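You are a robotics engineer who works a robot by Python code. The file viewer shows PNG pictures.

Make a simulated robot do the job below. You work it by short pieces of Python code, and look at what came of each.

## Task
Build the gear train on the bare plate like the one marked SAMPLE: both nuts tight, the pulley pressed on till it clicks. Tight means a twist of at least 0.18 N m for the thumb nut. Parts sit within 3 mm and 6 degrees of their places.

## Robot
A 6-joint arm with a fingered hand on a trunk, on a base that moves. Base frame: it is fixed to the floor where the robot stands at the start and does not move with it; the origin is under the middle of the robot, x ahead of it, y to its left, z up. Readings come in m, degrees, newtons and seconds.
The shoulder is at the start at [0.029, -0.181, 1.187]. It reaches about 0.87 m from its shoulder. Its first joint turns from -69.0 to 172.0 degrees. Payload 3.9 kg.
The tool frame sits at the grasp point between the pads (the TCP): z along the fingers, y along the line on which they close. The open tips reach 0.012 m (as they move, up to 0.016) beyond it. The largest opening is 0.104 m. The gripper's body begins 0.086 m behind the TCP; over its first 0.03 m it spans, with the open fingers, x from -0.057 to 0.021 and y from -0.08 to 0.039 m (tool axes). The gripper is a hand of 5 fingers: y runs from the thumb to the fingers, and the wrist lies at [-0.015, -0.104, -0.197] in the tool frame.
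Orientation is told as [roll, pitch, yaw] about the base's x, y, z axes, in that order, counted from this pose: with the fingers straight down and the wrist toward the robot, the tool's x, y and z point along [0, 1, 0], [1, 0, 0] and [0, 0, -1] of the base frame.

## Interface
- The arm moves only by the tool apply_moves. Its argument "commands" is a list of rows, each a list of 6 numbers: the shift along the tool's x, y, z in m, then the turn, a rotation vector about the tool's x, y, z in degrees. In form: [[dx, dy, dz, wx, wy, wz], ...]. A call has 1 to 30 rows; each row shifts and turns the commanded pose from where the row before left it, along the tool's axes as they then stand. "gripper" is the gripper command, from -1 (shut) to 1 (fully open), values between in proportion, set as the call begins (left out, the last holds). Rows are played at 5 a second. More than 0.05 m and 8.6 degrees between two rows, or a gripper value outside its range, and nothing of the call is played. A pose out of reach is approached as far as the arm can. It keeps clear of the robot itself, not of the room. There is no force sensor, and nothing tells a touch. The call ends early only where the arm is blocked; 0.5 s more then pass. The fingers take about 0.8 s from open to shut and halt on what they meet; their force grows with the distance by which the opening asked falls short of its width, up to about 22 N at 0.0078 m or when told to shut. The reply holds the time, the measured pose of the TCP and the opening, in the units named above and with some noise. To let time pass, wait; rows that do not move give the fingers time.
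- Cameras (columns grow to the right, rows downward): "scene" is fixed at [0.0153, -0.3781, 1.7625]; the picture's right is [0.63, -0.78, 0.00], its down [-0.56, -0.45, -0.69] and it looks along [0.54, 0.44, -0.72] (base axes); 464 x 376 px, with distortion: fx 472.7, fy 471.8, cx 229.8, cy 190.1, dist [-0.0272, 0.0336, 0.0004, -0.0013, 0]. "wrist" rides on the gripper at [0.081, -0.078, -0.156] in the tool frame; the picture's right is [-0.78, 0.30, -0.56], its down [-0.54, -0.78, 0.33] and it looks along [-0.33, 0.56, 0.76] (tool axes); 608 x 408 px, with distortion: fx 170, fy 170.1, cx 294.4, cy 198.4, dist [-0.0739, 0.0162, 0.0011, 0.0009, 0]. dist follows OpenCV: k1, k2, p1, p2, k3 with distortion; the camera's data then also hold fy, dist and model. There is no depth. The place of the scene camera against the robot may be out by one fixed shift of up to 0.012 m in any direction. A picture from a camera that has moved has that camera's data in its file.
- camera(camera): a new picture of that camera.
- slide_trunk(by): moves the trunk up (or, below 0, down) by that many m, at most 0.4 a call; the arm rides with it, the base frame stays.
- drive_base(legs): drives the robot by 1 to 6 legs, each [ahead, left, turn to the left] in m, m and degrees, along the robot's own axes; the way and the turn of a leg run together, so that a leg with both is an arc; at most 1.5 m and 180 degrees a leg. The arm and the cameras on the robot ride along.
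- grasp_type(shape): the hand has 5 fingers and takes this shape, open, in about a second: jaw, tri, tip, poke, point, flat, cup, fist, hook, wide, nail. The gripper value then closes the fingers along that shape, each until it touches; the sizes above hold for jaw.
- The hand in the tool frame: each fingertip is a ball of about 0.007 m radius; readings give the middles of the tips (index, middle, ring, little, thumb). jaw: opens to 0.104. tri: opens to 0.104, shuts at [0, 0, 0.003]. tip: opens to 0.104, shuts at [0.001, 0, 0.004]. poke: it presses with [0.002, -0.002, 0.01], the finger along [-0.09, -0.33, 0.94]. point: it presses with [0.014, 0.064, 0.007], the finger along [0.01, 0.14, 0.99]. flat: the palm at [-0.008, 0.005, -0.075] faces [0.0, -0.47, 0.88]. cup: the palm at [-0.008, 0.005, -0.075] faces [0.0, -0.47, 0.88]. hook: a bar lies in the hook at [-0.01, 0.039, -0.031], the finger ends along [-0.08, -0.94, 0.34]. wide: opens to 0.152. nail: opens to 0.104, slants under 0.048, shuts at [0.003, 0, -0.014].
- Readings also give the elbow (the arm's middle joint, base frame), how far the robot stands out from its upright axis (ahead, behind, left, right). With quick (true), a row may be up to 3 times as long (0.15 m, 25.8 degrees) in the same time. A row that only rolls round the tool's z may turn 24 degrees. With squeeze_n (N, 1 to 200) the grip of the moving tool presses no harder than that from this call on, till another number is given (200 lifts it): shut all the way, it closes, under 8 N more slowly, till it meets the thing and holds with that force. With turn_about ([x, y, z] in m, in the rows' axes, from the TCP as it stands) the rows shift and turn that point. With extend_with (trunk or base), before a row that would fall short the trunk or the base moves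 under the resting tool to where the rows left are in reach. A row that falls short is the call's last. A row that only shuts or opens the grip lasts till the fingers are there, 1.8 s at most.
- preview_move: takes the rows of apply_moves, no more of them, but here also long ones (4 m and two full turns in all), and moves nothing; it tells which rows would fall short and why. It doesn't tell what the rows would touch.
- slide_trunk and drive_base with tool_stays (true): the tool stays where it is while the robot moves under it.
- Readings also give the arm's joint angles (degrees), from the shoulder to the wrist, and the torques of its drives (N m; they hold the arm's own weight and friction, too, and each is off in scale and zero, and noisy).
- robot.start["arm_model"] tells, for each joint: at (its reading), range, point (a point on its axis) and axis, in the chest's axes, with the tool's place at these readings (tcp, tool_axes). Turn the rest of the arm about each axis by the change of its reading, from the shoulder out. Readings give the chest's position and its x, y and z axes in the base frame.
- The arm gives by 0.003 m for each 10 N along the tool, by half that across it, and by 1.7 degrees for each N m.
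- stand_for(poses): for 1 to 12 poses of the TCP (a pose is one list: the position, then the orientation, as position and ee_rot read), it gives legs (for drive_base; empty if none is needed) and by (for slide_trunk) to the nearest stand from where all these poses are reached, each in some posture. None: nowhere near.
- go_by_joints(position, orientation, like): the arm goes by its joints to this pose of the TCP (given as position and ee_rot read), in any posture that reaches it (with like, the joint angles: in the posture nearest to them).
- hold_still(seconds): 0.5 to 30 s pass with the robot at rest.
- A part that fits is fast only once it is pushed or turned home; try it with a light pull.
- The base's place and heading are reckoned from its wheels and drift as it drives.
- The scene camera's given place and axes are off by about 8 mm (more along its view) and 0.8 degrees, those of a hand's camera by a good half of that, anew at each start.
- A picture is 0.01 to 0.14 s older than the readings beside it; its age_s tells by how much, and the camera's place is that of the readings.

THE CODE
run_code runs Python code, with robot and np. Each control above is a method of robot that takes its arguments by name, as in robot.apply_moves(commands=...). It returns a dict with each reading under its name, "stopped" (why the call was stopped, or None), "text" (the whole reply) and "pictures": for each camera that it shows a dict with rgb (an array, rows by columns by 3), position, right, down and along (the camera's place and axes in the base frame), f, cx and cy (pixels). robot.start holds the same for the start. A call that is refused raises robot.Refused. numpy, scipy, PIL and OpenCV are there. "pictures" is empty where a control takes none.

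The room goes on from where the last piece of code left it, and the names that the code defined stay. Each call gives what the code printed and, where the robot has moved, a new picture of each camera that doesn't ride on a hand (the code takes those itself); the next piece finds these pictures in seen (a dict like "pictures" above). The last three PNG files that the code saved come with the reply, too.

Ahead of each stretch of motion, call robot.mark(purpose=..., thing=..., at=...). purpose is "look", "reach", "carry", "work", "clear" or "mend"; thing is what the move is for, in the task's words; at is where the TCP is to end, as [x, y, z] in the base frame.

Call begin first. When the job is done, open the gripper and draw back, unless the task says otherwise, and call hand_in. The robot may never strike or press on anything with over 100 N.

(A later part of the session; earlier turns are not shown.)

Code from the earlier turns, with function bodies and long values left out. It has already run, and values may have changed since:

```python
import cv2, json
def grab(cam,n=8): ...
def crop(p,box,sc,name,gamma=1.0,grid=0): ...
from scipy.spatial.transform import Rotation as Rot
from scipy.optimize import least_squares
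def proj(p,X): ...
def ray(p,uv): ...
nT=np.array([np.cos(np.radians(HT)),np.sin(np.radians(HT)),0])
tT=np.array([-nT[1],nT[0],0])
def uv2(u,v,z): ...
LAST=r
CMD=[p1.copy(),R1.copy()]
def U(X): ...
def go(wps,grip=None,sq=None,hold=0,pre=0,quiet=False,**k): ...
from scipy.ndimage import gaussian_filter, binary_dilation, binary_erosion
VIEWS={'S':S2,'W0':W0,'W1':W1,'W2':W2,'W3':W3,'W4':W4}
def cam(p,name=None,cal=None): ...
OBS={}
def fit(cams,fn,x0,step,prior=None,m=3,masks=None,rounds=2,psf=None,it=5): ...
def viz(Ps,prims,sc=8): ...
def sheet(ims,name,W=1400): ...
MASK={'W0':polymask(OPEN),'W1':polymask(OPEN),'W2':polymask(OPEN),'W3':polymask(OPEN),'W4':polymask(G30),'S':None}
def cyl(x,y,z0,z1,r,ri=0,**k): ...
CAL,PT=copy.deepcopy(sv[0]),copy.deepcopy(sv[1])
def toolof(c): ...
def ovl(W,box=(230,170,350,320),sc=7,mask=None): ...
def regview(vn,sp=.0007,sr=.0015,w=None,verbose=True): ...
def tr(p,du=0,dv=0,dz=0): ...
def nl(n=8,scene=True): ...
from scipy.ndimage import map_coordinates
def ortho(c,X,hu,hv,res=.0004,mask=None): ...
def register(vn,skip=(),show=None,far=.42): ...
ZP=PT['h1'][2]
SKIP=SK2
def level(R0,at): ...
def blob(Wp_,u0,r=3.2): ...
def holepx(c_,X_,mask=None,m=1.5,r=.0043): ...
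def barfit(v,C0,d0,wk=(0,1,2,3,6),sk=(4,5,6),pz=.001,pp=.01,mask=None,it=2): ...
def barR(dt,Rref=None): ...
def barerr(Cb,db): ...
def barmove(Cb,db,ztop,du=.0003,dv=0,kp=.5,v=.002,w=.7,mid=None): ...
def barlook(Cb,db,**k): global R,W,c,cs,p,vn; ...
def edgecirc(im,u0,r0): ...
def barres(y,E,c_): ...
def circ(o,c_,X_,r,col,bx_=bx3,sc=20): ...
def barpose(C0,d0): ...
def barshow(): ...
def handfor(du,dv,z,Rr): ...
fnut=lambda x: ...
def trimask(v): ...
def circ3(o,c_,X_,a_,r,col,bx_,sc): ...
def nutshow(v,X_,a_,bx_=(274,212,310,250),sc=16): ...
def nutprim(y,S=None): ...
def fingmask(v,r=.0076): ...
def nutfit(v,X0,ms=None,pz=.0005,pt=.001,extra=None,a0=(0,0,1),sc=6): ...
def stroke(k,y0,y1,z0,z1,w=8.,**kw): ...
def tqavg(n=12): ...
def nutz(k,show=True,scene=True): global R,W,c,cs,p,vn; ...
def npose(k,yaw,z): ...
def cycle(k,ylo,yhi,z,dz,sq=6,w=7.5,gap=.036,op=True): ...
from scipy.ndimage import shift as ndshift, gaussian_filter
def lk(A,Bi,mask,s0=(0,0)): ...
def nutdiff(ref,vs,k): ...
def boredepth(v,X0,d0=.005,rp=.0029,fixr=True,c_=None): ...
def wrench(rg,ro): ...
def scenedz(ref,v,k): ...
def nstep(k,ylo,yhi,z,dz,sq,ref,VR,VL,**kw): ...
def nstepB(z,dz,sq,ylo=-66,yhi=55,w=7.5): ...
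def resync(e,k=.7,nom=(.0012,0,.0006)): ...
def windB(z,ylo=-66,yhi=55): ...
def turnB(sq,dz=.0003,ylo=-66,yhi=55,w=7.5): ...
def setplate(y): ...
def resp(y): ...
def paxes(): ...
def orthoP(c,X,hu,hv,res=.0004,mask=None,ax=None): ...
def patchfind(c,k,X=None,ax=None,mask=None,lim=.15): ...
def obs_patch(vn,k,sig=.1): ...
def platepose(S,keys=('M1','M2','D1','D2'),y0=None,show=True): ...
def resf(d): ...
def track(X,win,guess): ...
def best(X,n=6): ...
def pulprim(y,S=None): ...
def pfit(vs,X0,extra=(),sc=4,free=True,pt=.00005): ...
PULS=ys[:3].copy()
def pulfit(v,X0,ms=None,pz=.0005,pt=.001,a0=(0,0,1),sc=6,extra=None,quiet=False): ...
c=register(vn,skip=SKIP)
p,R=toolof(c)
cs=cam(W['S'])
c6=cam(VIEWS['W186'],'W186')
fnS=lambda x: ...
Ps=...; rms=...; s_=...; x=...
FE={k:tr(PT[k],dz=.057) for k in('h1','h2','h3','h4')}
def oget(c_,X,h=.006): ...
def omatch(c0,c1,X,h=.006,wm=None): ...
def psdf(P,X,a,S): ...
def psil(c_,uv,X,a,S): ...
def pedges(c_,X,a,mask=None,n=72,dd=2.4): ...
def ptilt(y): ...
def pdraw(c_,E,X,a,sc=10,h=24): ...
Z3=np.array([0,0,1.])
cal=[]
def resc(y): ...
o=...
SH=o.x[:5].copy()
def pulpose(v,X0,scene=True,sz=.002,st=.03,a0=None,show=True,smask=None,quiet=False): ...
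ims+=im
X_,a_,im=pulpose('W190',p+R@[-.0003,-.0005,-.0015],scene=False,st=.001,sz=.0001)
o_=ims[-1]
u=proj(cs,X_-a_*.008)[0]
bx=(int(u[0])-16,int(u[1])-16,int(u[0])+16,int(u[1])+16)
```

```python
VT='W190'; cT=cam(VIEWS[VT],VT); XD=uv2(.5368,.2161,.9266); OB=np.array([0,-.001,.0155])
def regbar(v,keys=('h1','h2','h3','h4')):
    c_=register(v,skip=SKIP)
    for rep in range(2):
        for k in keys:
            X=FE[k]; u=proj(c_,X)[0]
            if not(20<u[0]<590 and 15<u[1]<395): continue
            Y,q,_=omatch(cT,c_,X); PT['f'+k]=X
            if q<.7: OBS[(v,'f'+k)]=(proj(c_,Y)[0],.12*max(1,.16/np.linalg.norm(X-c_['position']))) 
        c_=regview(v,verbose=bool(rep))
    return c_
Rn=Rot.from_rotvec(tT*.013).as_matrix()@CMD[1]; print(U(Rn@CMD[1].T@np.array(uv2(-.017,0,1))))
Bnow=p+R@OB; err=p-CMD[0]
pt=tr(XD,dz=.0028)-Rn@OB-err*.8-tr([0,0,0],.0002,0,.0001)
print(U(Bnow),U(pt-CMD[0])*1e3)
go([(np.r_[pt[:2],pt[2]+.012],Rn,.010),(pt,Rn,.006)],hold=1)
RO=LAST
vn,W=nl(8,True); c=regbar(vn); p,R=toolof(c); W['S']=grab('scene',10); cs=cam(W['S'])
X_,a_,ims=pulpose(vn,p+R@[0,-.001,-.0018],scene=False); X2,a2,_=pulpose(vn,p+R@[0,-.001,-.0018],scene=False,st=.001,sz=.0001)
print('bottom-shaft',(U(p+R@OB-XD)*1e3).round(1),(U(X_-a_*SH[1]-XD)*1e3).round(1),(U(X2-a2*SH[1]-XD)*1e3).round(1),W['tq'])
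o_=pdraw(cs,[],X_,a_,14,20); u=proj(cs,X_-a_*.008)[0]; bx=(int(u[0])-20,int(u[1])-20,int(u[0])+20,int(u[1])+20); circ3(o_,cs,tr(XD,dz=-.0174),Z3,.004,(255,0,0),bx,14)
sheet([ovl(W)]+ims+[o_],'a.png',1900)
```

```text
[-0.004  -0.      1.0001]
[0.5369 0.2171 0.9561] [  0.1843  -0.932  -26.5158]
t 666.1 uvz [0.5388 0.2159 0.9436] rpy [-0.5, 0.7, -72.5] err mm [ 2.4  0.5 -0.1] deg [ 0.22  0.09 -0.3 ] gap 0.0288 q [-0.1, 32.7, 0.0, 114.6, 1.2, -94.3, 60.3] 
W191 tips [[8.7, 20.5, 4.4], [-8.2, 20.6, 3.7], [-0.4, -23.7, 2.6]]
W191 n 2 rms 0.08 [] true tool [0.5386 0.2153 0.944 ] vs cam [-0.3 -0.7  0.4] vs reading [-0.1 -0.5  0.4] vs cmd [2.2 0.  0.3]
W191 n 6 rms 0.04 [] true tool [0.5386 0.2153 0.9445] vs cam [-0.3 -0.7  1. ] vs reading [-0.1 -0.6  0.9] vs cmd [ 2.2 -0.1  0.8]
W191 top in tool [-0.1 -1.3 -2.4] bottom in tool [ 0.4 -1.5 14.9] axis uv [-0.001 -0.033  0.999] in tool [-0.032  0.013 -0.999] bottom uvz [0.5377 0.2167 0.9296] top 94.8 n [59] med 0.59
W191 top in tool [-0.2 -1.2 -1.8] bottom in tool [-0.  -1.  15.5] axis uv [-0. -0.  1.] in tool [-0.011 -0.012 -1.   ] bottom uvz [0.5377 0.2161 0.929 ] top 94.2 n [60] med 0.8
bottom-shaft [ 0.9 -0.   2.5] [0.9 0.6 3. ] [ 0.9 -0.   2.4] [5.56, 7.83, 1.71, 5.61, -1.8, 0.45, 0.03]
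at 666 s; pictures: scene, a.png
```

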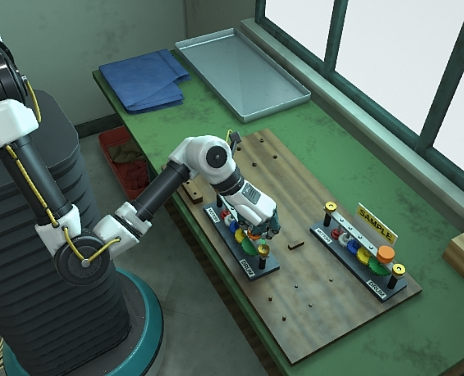

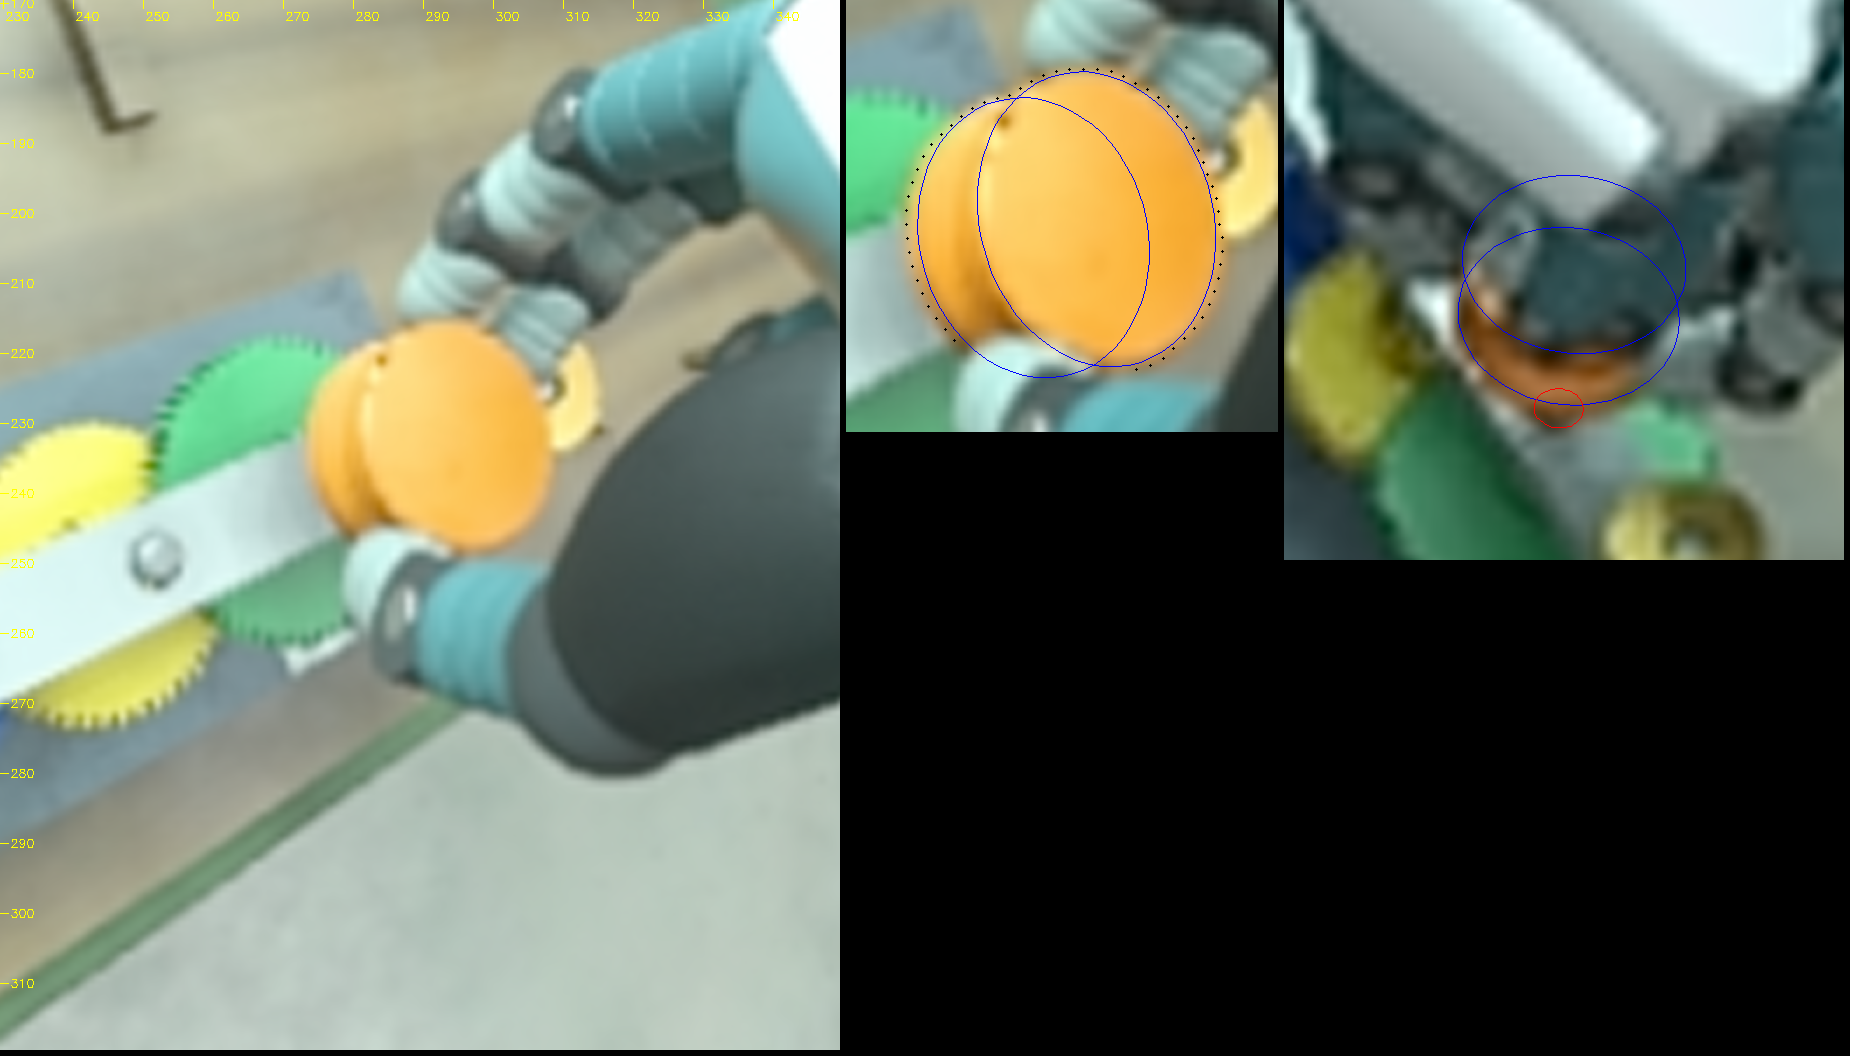

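```python
def pstate(show=True):
    global vn,W,c,p,R,cs,X_,a_
    vn,W=nl(8,True); c=regbar(vn); p,R=toolof(c); W['S']=grab('scene',10); cs=cam(W['S'])
    X_,a_,ims=pulpose(vn,p+R@[0,-.001,-.0018],scene=False,sz=.004)
    # height with the pulley taken as upright on the shaft
    E=pedges(c,X_,a_,trimask(vn)); o=least_squares(lambda y:psil(c,E,np.r_[XD[:2]+y[1]*nT[:2],ZP+y[0]],Z3,SH)/.15,[X_[2]-ZP,0],x_scale=1e-3,loss='soft_l1')
    print('if on shaft: top',round(o.x[0]*1e3,2),'du',round(o.x[1]*1e3,2),'med',np.median(np.abs(o.fun)).round(2),'tq',W['tq'],'wrench',wrench(LAST,RO)[0])
    o_=pdraw(cs,[],X_,a_,14,20); u=proj(cs,X_-a_*.008)[0]; bx=(int(u[0])-20,int(u[1])-20,int(u[0])+20,int(u[1])+20)
    if show: sheet([ovl(W)]+ims+[o_],'a.png',1900)
go([(tr(CMD[0],-.0008,-.0001,-.0012),CMD[1]),(tr(CMD[0],-.0008,-.0001,-.0062),CMD[1])],v=.002,hold=1,ease=False)
pstate()
```

```text
t 667.2 uvz [0.5371 0.2166 0.9386] rpy [-0.5, 0.7, -72.5] err mm [1.5 1.4 1.1] deg [ 0.22  0.09 -0.3 ] gap 0.0287 q [-0.9, 32.6, 0.0, 114.3, 1.0, -93.2, 60.6] 
W192 tips [[8.7, 20.5, 4.4], [-8.2, 20.6, 3.7], [-0.4, -23.7, 2.6]]
W192 n 2 rms 0.03 [] true tool [0.5369 0.2148 0.9391] vs cam [ 0.3 -0.3  0. ] vs reading [-0.1 -1.8  0.5] vs cmd [ 1.3 -0.4  1.6]
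W192 n 6 rms 0.05 [] true tool [0.5371 0.2148 0.9392] vs cam [ 0.4 -0.3  0.1] vs reading [-0.  -1.7  0.6] vs cmd [ 1.5 -0.4  1.7]
W192 top in tool [ 0.4 -1.7 -2.8] bottom in tool [ 0.8 -1.5 14.6] axis uv [-0.009 -0.005  1.   ] in tool [-0.02  -0.012 -1.   ] bottom uvz [0.5365 0.2165 0.9246] top 89.8 n [60] med 0.74
if on shaft: top 89.37 du -0.34 med 0.82 tq [5.28, 8.4, 1.74, 5.38, -1.83, 0.38, 0.01] wrench [-0.51  0.57  0.45  0.01  0.   -0.01]
at 667 s; pictures: scene, a.png
```

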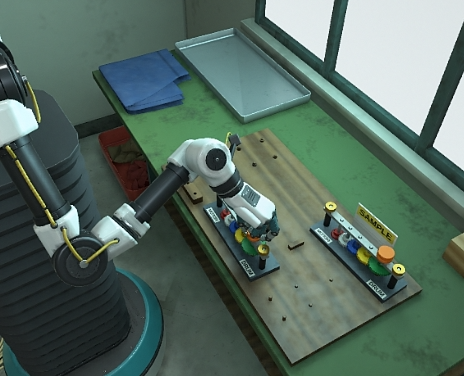

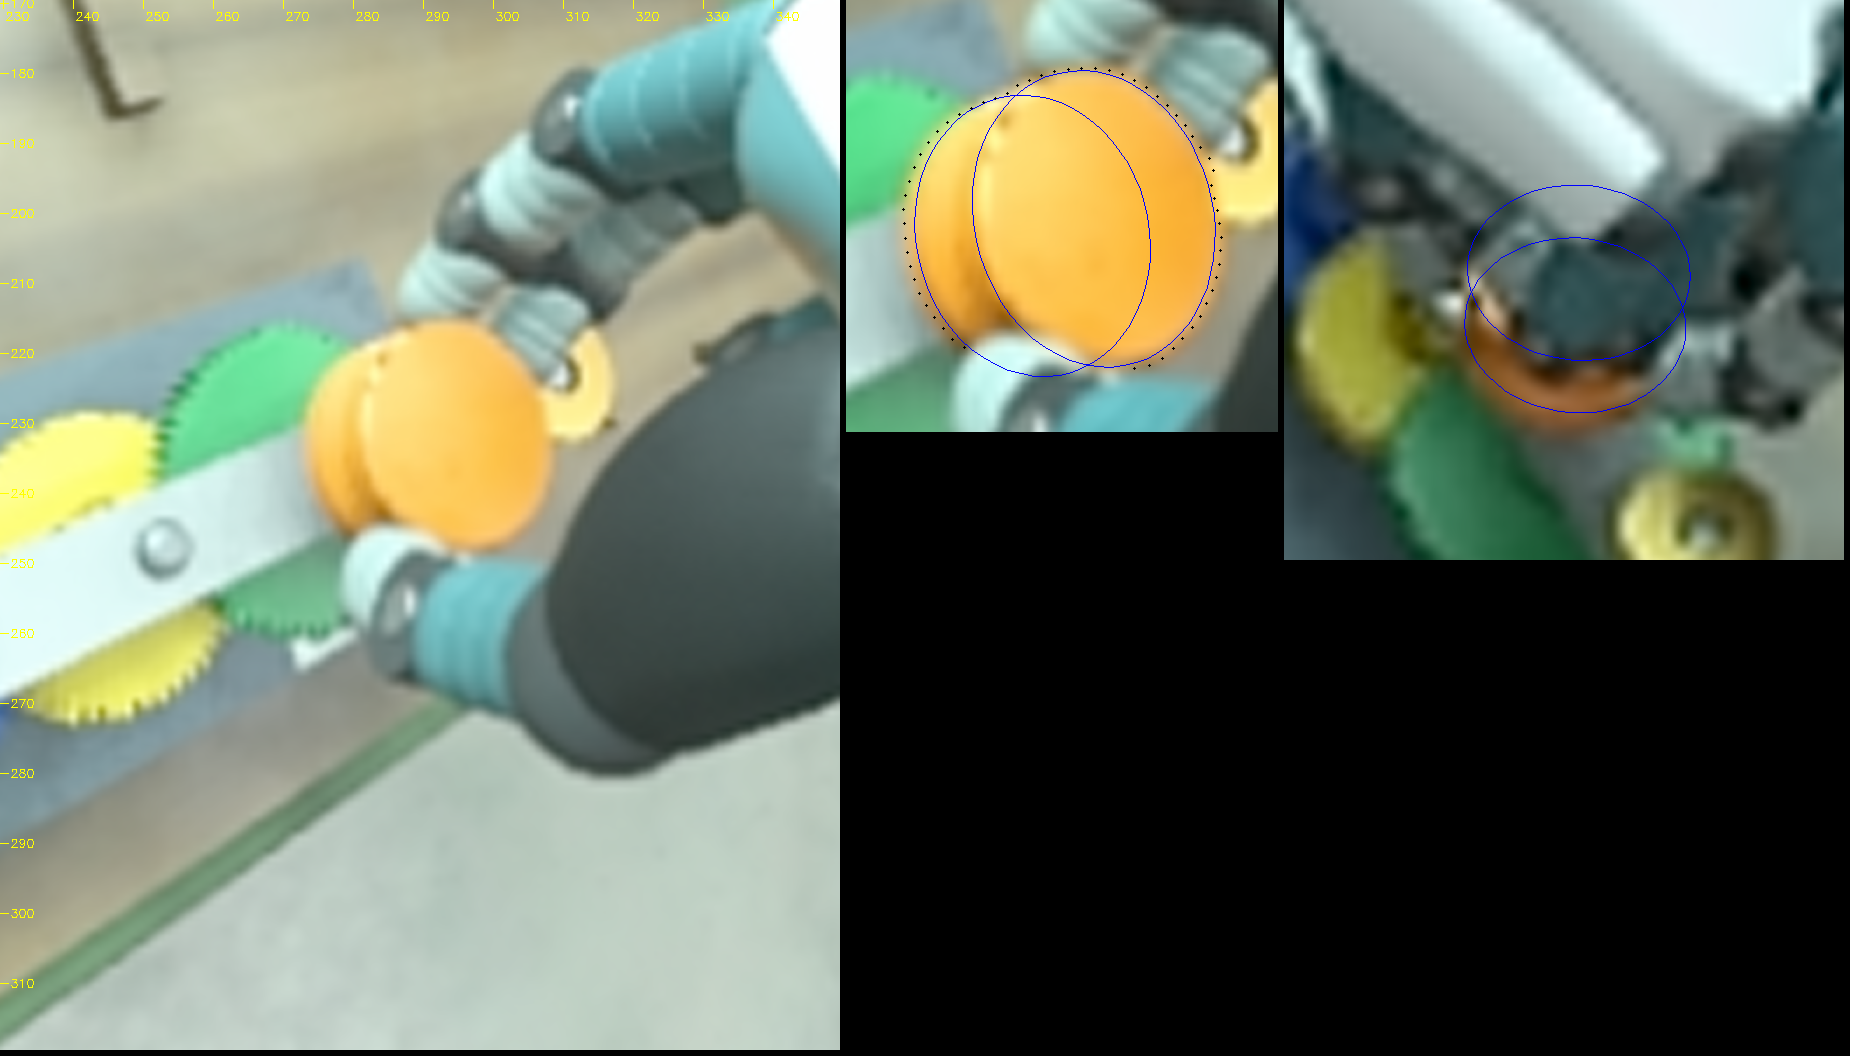

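```python
robot.mark(purpose='work',thing='pulley',at=tr(CMD[0],dz=-.009).tolist())
go([(tr(CMD[0],dz=-.005),CMD[1])],v=.0017,hold=1,ease=False)
pstate()
```

```text
t 668.1 uvz [0.5365 0.2154 0.9338] rpy [-0.5, 0.6, -72.5] err mm [0.9 0.2 1.3] deg [ 0.14  0.02 -0.3 ] gap 0.0287 q [-1.1, 32.0, 0.0, 113.8, 0.3, -92.5, 60.5] 
W193 tips [[8.7, 20.5, 4.4], [-8.2, 20.6, 3.7], [0.5, -23.9, 2.8]]
W193 n 2 rms 0.03 [] true tool [0.5367 0.2151 0.9346] vs cam [ 0.5 -1.1  0. ] vs reading [ 0.2 -0.3  0.8] vs cmd [ 1.1 -0.1  2.1]
W193 n 6 rms 0.06 [] true tool [0.5369 0.2151 0.9346] vs cam [ 0.6 -1.1  0. ] vs reading [ 0.4 -0.3  0.8] vs cmd [ 1.3 -0.2  2.1]
W193 top in tool [ 0.3 -1.2 -2.6] bottom in tool [ 0.7 -1.3 14.8] axis uv [-0.001 -0.017  1.   ] in tool [-0.022  0.004 -1.   ] bottom uvz [0.5363 0.2165 0.9198] top 85.0 n [58] med 0.57
if on shaft: top 84.64 du -0.49 med 0.74 tq [4.91, 7.72, 1.74, 4.92, -1.43, 0.14, -0.06] wrench [-0.6  -0.93  1.58  0.02 -0.   -0.05]
at 668 s; pictures: scene, a.png
```

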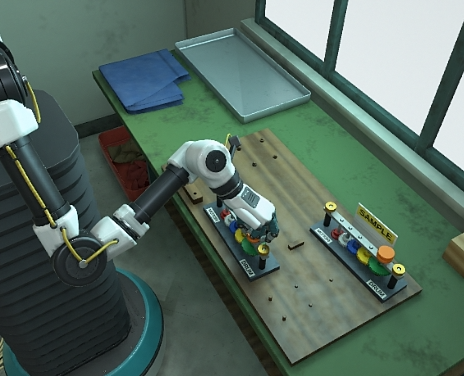

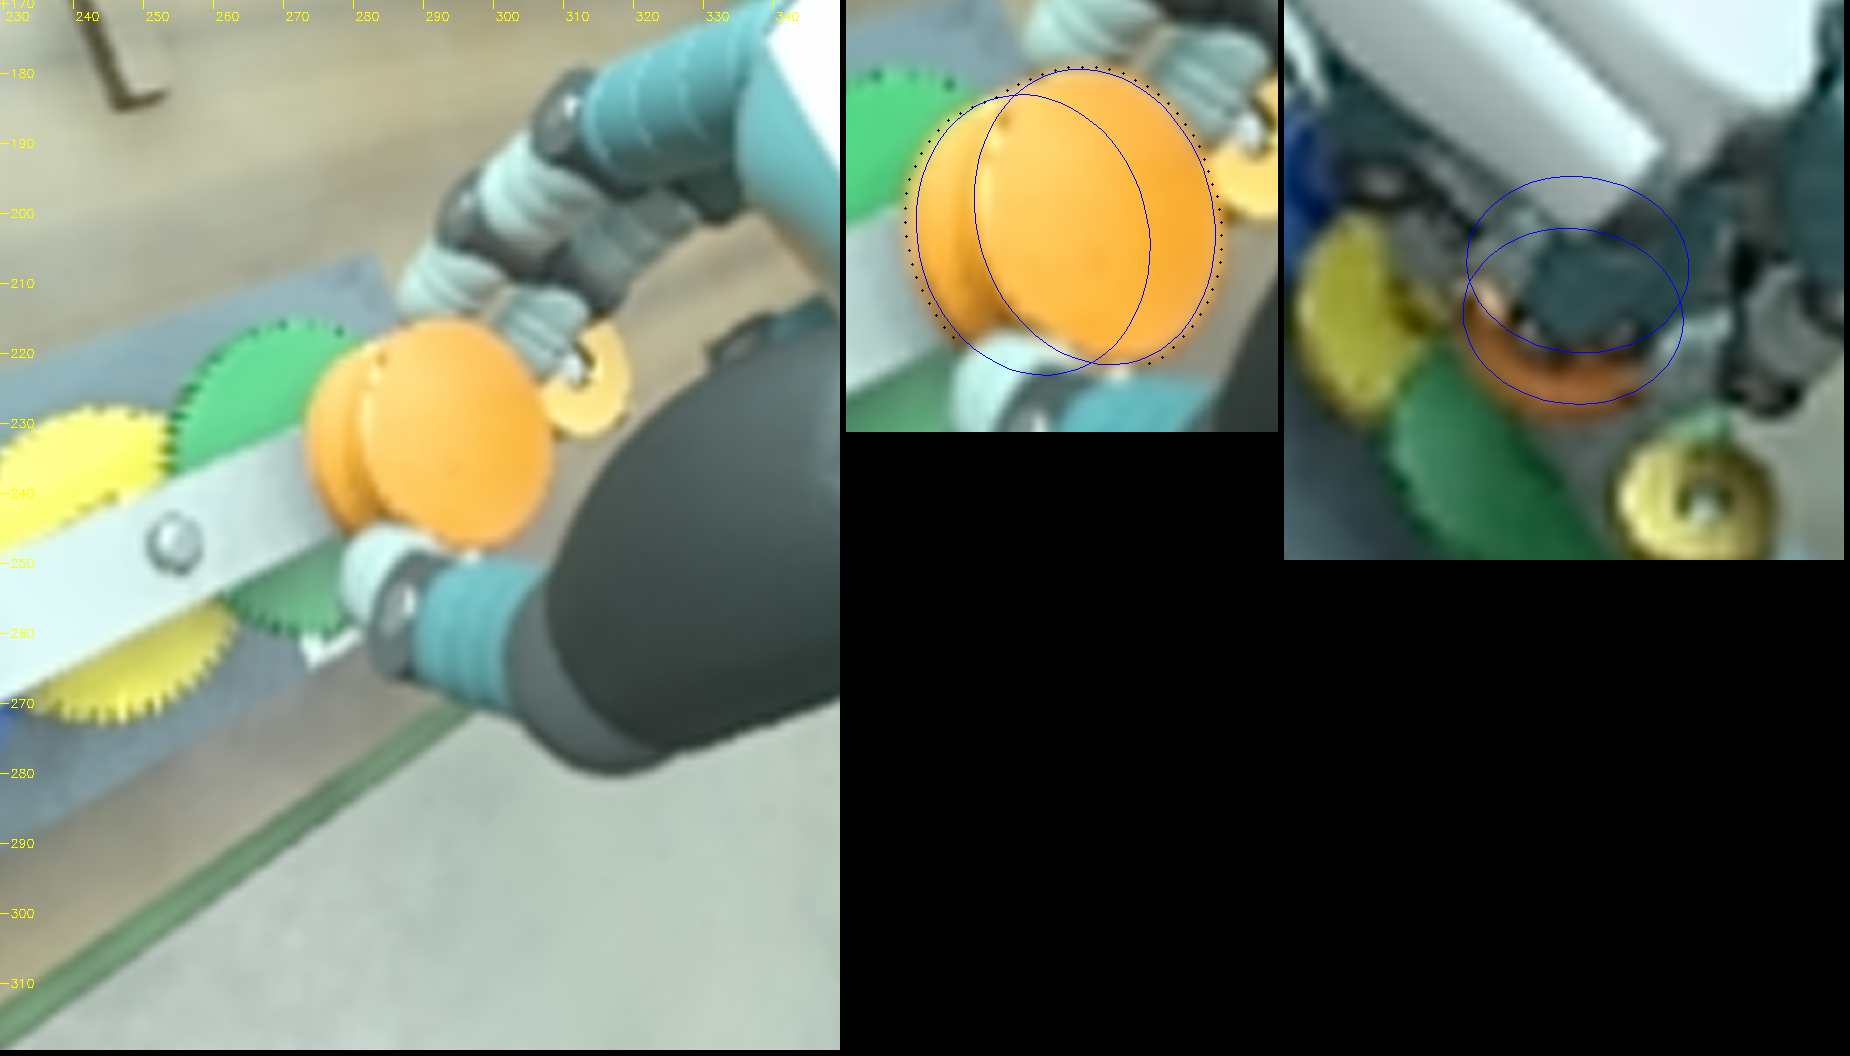

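```python
go([(tr(CMD[0],dz=-.006),CMD[1])],v=.0012,hold=1,ease=False,grip=-1,sq=20)
pstate()
```

```text
t 669.4 uvz [0.5367 0.216  0.9317] rpy [-0.5, 0.3, -72.6] err mm [1.1 0.8 5.2] deg [-0.09 -0.17 -0.4 ] gap 0.0261 q [-1.1, 31.7, 0.0, 113.2, -0.1, -91.8, 60.4] 
W194 tips [[7.6, 19.7, 3.6], [-8.2, 20.0, 4.8], [0.8, -23.2, 2.6]]
W194 n 2 rms 0.1 [] true tool [0.5372 0.2151 0.9321] vs cam [-0.2 -0.5  0.6] vs reading [ 0.5 -0.8  0.4] vs cmd [ 1.6 -0.1  5.6]
W194 n 6 rms 0.06 [] true tool [0.5371 0.2151 0.9326] vs cam [-0.3 -0.6  1.1] vs reading [ 0.4 -0.9  0.9] vs cmd [ 1.5 -0.2  6.1]
W194 top in tool [ 0.9 -1.6 -3.8] bottom in tool [ 1.2 -1.3 13.6] axis uv [-0.012  0.     1.   ] in tool [-0.017 -0.013 -1.   ] bottom uvz [0.537  0.2168 0.919 ] top 84.1 n [59] med 0.72
if on shaft: top 83.27 du 0.1 med 1.01 tq [3.63, 6.65, 1.93, 2.75, -0.02, 0.14, 0.04] wrench [ 2.15 -0.48  8.99  0.06  0.    0.02]
at 669 s; pictures: scene, a.png
```

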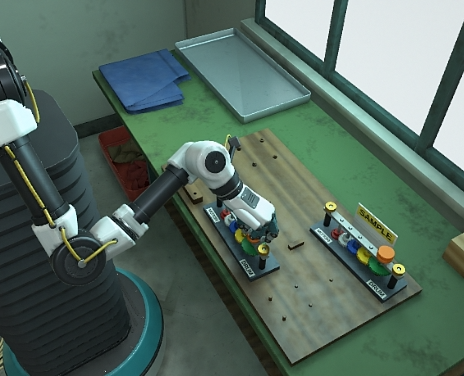

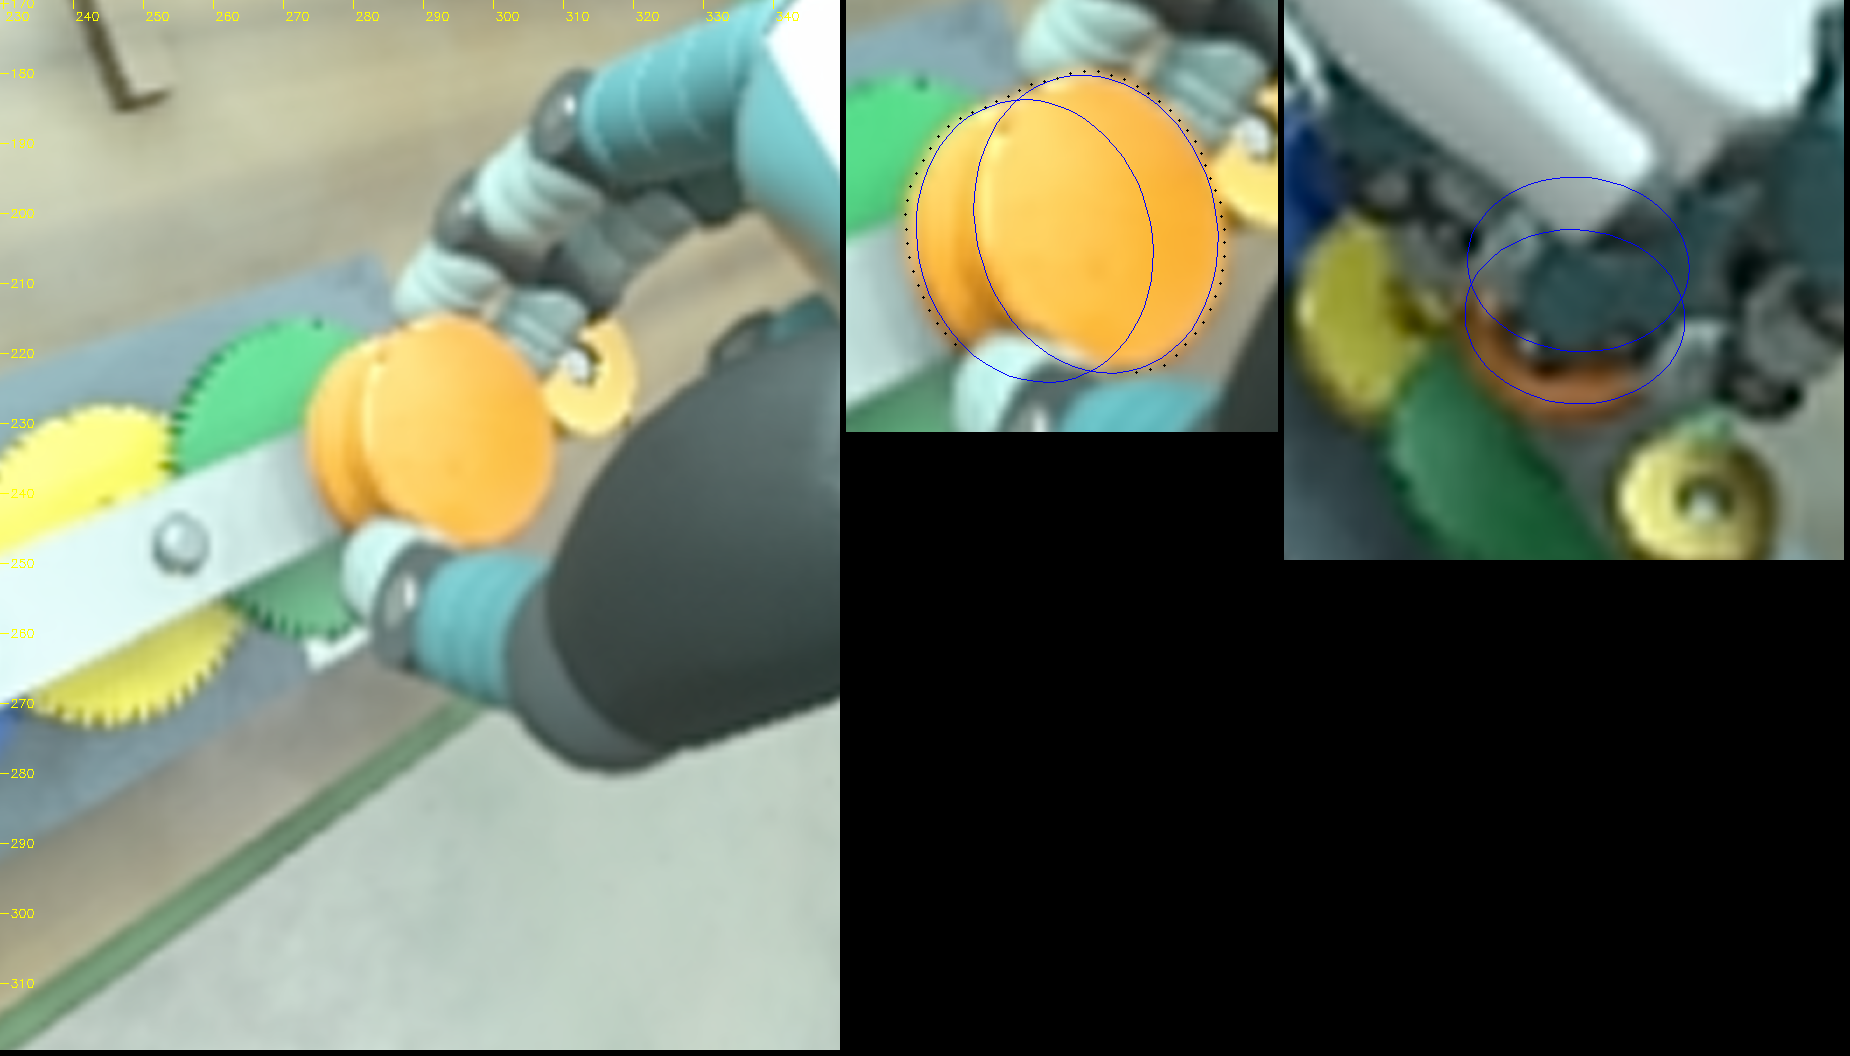

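```python
go([(tr(CMD[0],dz=-.005),CMD[1])],v=.0013,hold=1,ease=False)
pstate()
```

```text
t 670.6 uvz [0.5367 0.2162 0.9312] rpy [-0.3, 0.0, -72.5] err mm [1.1 1.  9.7] deg [-0.19 -0.51 -0.3 ] gap 0.0262 q [-1.3, 31.6, 0.0, 113.1, -0.4, -91.3, 60.5] 
W195 tips [[7.6, 19.7, 3.6], [-8.2, 20.0, 4.8], [0.8, -23.2, 2.6]]
W195 n 2 rms 0.04 [] true tool [0.537  0.2151 0.9319] vs cam [ 0.3 -0.6  0.2] vs reading [ 0.3 -1.1  0.7] vs cmd [ 1.4 -0.1 10.4]
W195 n 6 rms 0.05 [] true tool [0.5371 0.2151 0.932 ] vs cam [ 0.4 -0.5  0.2] vs reading [ 0.4 -1.1  0.8] vs cmd [ 1.5 -0.1 10.4]
W195 top in tool [ 0.6 -1.4 -4.4] bottom in tool [ 1.  -1.4 13. ] axis uv [-0.01  -0.008  1.   ] in tool [-0.02  -0.001 -1.   ] bottom uvz [0.5368 0.2168 0.9189] top 84.1 n [60] med 0.66
if on shaft: top 83.32 du -0.08 med 1.04 tq [1.46, 4.46, 1.82, 1.4, 1.34, -0.33, -0.12] wrench [ 2.86 -3.88 14.2   0.07 -0.   -0.1 ]
at 671 s; pictures: scene, a.png
```

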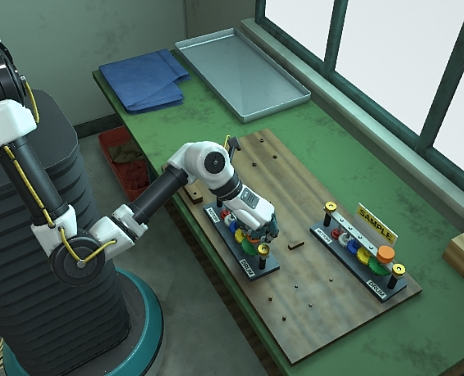

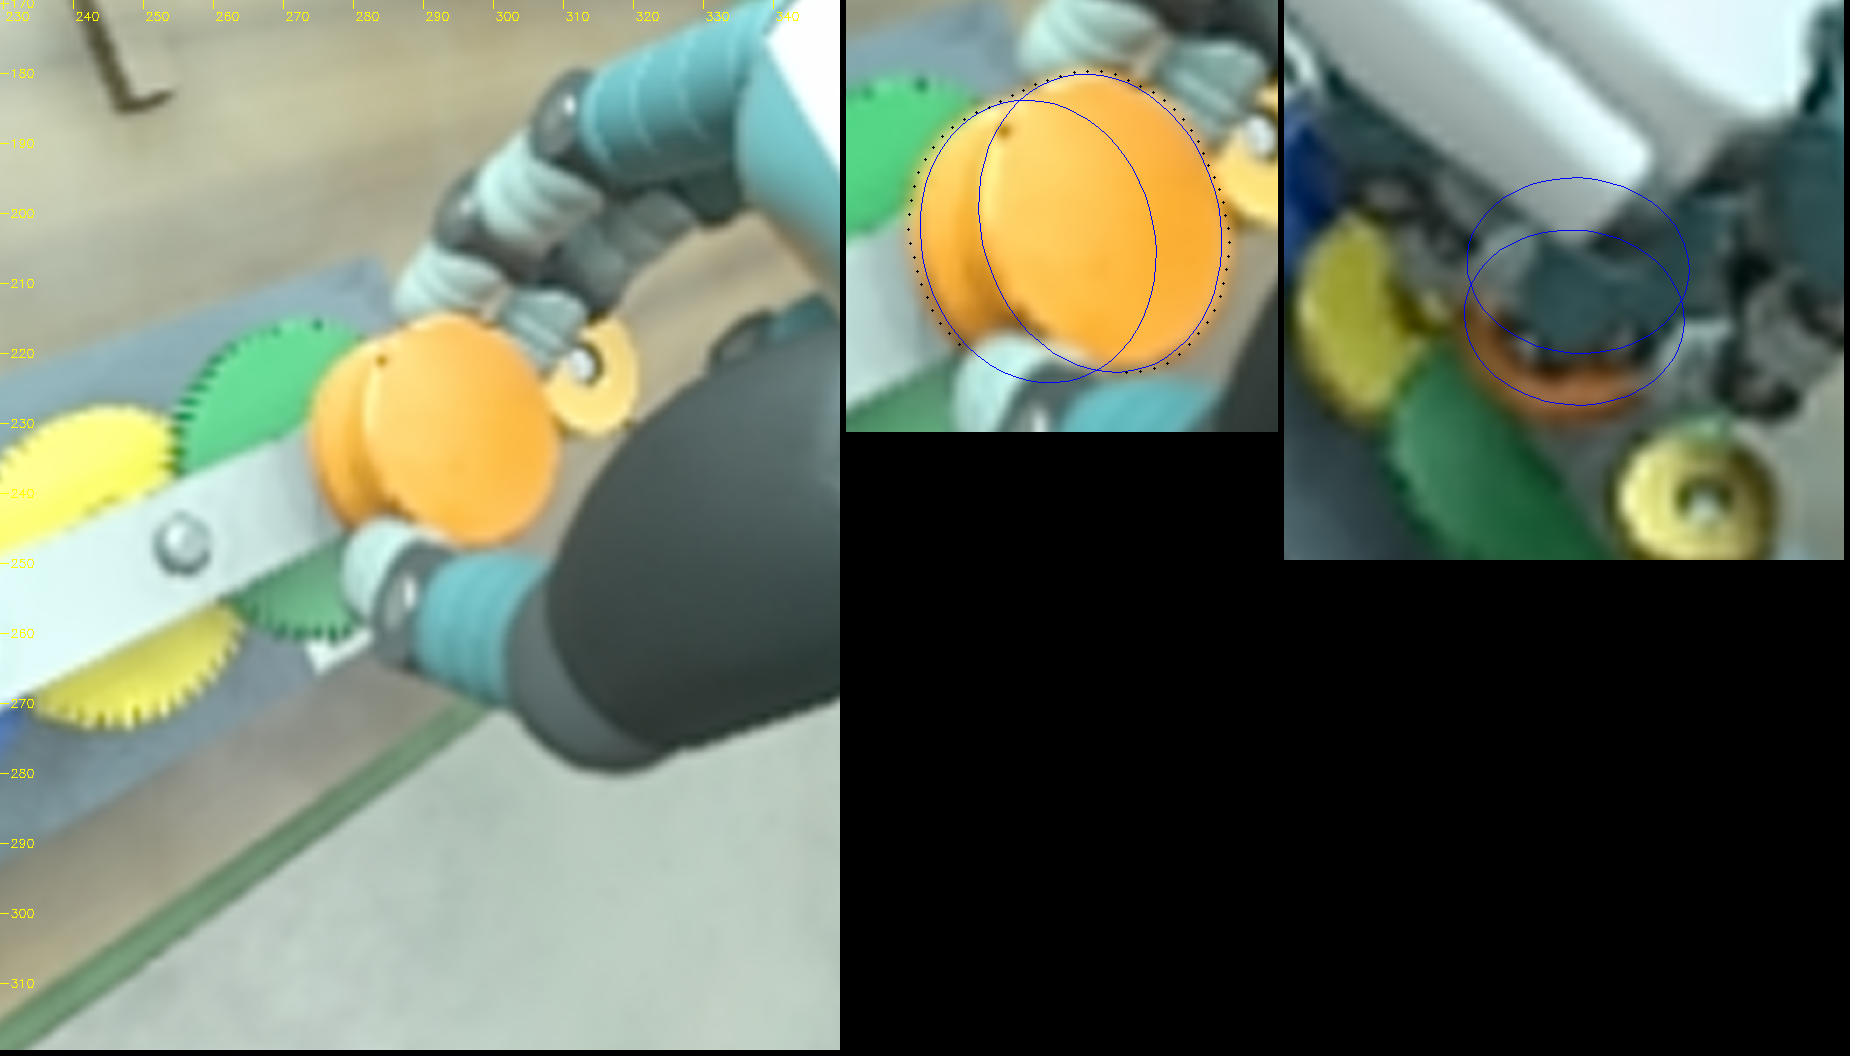

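```python
go([(tr(CMD[0],dz=.0135),CMD[1])],v=.003,hold=2,ease=False)
pstate()
```

```text
t 672.1 uvz [0.5366 0.2157 0.9337] rpy [-0.7, 0.7, -72.5] err mm [ 1.   0.5 -1.3] deg [ 0.09  0.24 -0.3 ] gap 0.0252 q [-1.0, 32.0, 0.0, 113.7, 0.4, -92.7, 60.4] 
W196 tips [[7.6, 19.7, 3.6], [-8.2, 20.0, 4.8], [0.8, -23.2, 2.6]]
W196 n 2 rms 0.04 [] true tool [0.5371 0.2148 0.9342] vs cam [-0.4 -0.4  0.2] vs reading [ 0.6 -0.9  0.5] vs cmd [ 1.5 -0.4 -0.8]
W196 n 6 rms 0.05 [] true tool [0.5371 0.2147 0.9342] vs cam [-0.4 -0.5  0.2] vs reading [ 0.5 -1.   0.5] vs cmd [ 1.5 -0.5 -0.9]
W196 top in tool [ 0.6 -1.5 -2.1] bottom in tool [ 1.4 -1.4 15.3] axis uv [-0.019 -0.027  0.999] in tool [-0.044 -0.004 -0.999] bottom uvz [0.537  0.2168 0.9189] top 84.0 n [58] med 0.53
if on shaft: top 83.37 du 0.02 med 0.78 tq [7.84, 9.62, 1.93, 6.77, -3.32, 1.12, 0.04] wrench [-0.76  4.67 -4.87 -0.03 -0.   -0.07]
at 672 s; pictures: scene, a.png
```

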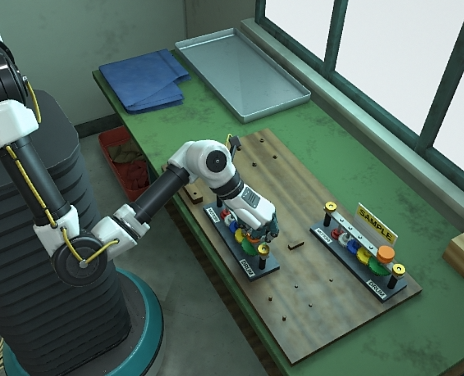

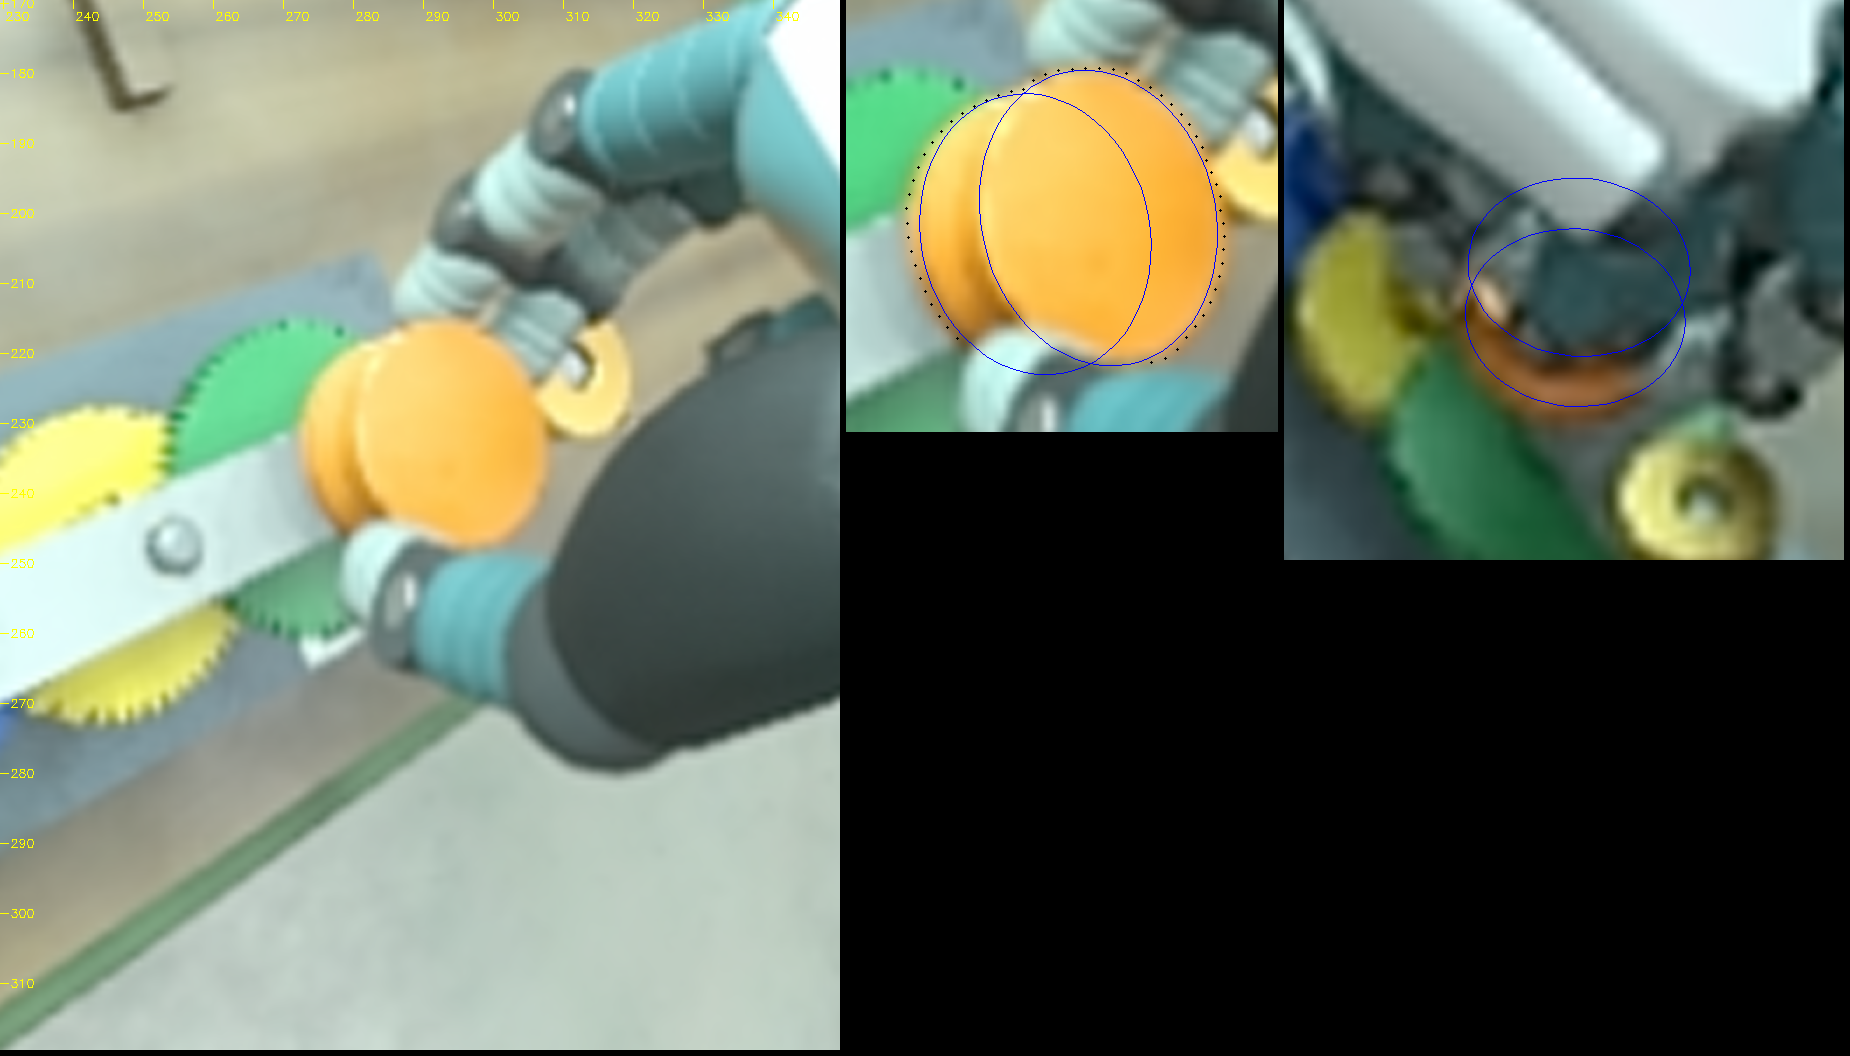

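```python
go([(tr(CMD[0],dz=.0018)+CMD[1]@[0,-.0006,0],CMD[1])],v=.001,hold=2,ease=False)
pstate(); RG=LAST; platepose(W['S'])
```

```text
t 673.0 uvz [0.5363 0.2159 0.9379] rpy [-0.6, 0.6, -72.5] err mm [1.1 0.2 1.1] deg [ 0.07  0.1  -0.3 ] gap 0.0248 q [-0.8, 32.2, 0.0, 114.2, 0.6, -93.2, 60.4] 
W197 tips [[7.6, 19.7, 3.6], [-8.2, 20.0, 4.8], [-0.6, -22.4, 2.7]]
W197 n 2 rms 0.02 [] true tool [0.537  0.2153 0.9388] vs cam [ 0.7 -1.2 -0. ] vs reading [ 0.7 -0.7  0.9] vs cmd [ 1.8 -0.4  1.9]
W197 n 6 rms 0.04 [] true tool [0.5372 0.2153 0.9388] vs cam [ 0.9 -1.2  0. ] vs reading [ 0.9 -0.6  0.9] vs cmd [ 2.  -0.4  2. ]
W197 top in tool [ 0.4 -1.5 -2.4] bottom in tool [ 0.8 -1.1 14.9] axis uv [-0.018  0.002  1.   ] in tool [-0.023 -0.022 -0.999] bottom uvz [0.5369 0.2167 0.9238] top 89.0 n [59] med 0.69
if on shaft: top 88.24 du -0.09 med 0.73 tq [5.39, 8.48, 1.54, 5.78, -1.41, 0.52, 0.12] wrench [ 1.04 -0.54  0.64  0.02  0.01  0.06]
plate ['M1', 'M2', 'D1', 'D2'] [ 1.7 -1.4] -1.3 res 0.1 postB [0.5348 0.1755 0.8522] drum [0.5363 0.2164 0.8522]
at 673 s; pictures: scene, a.png
```

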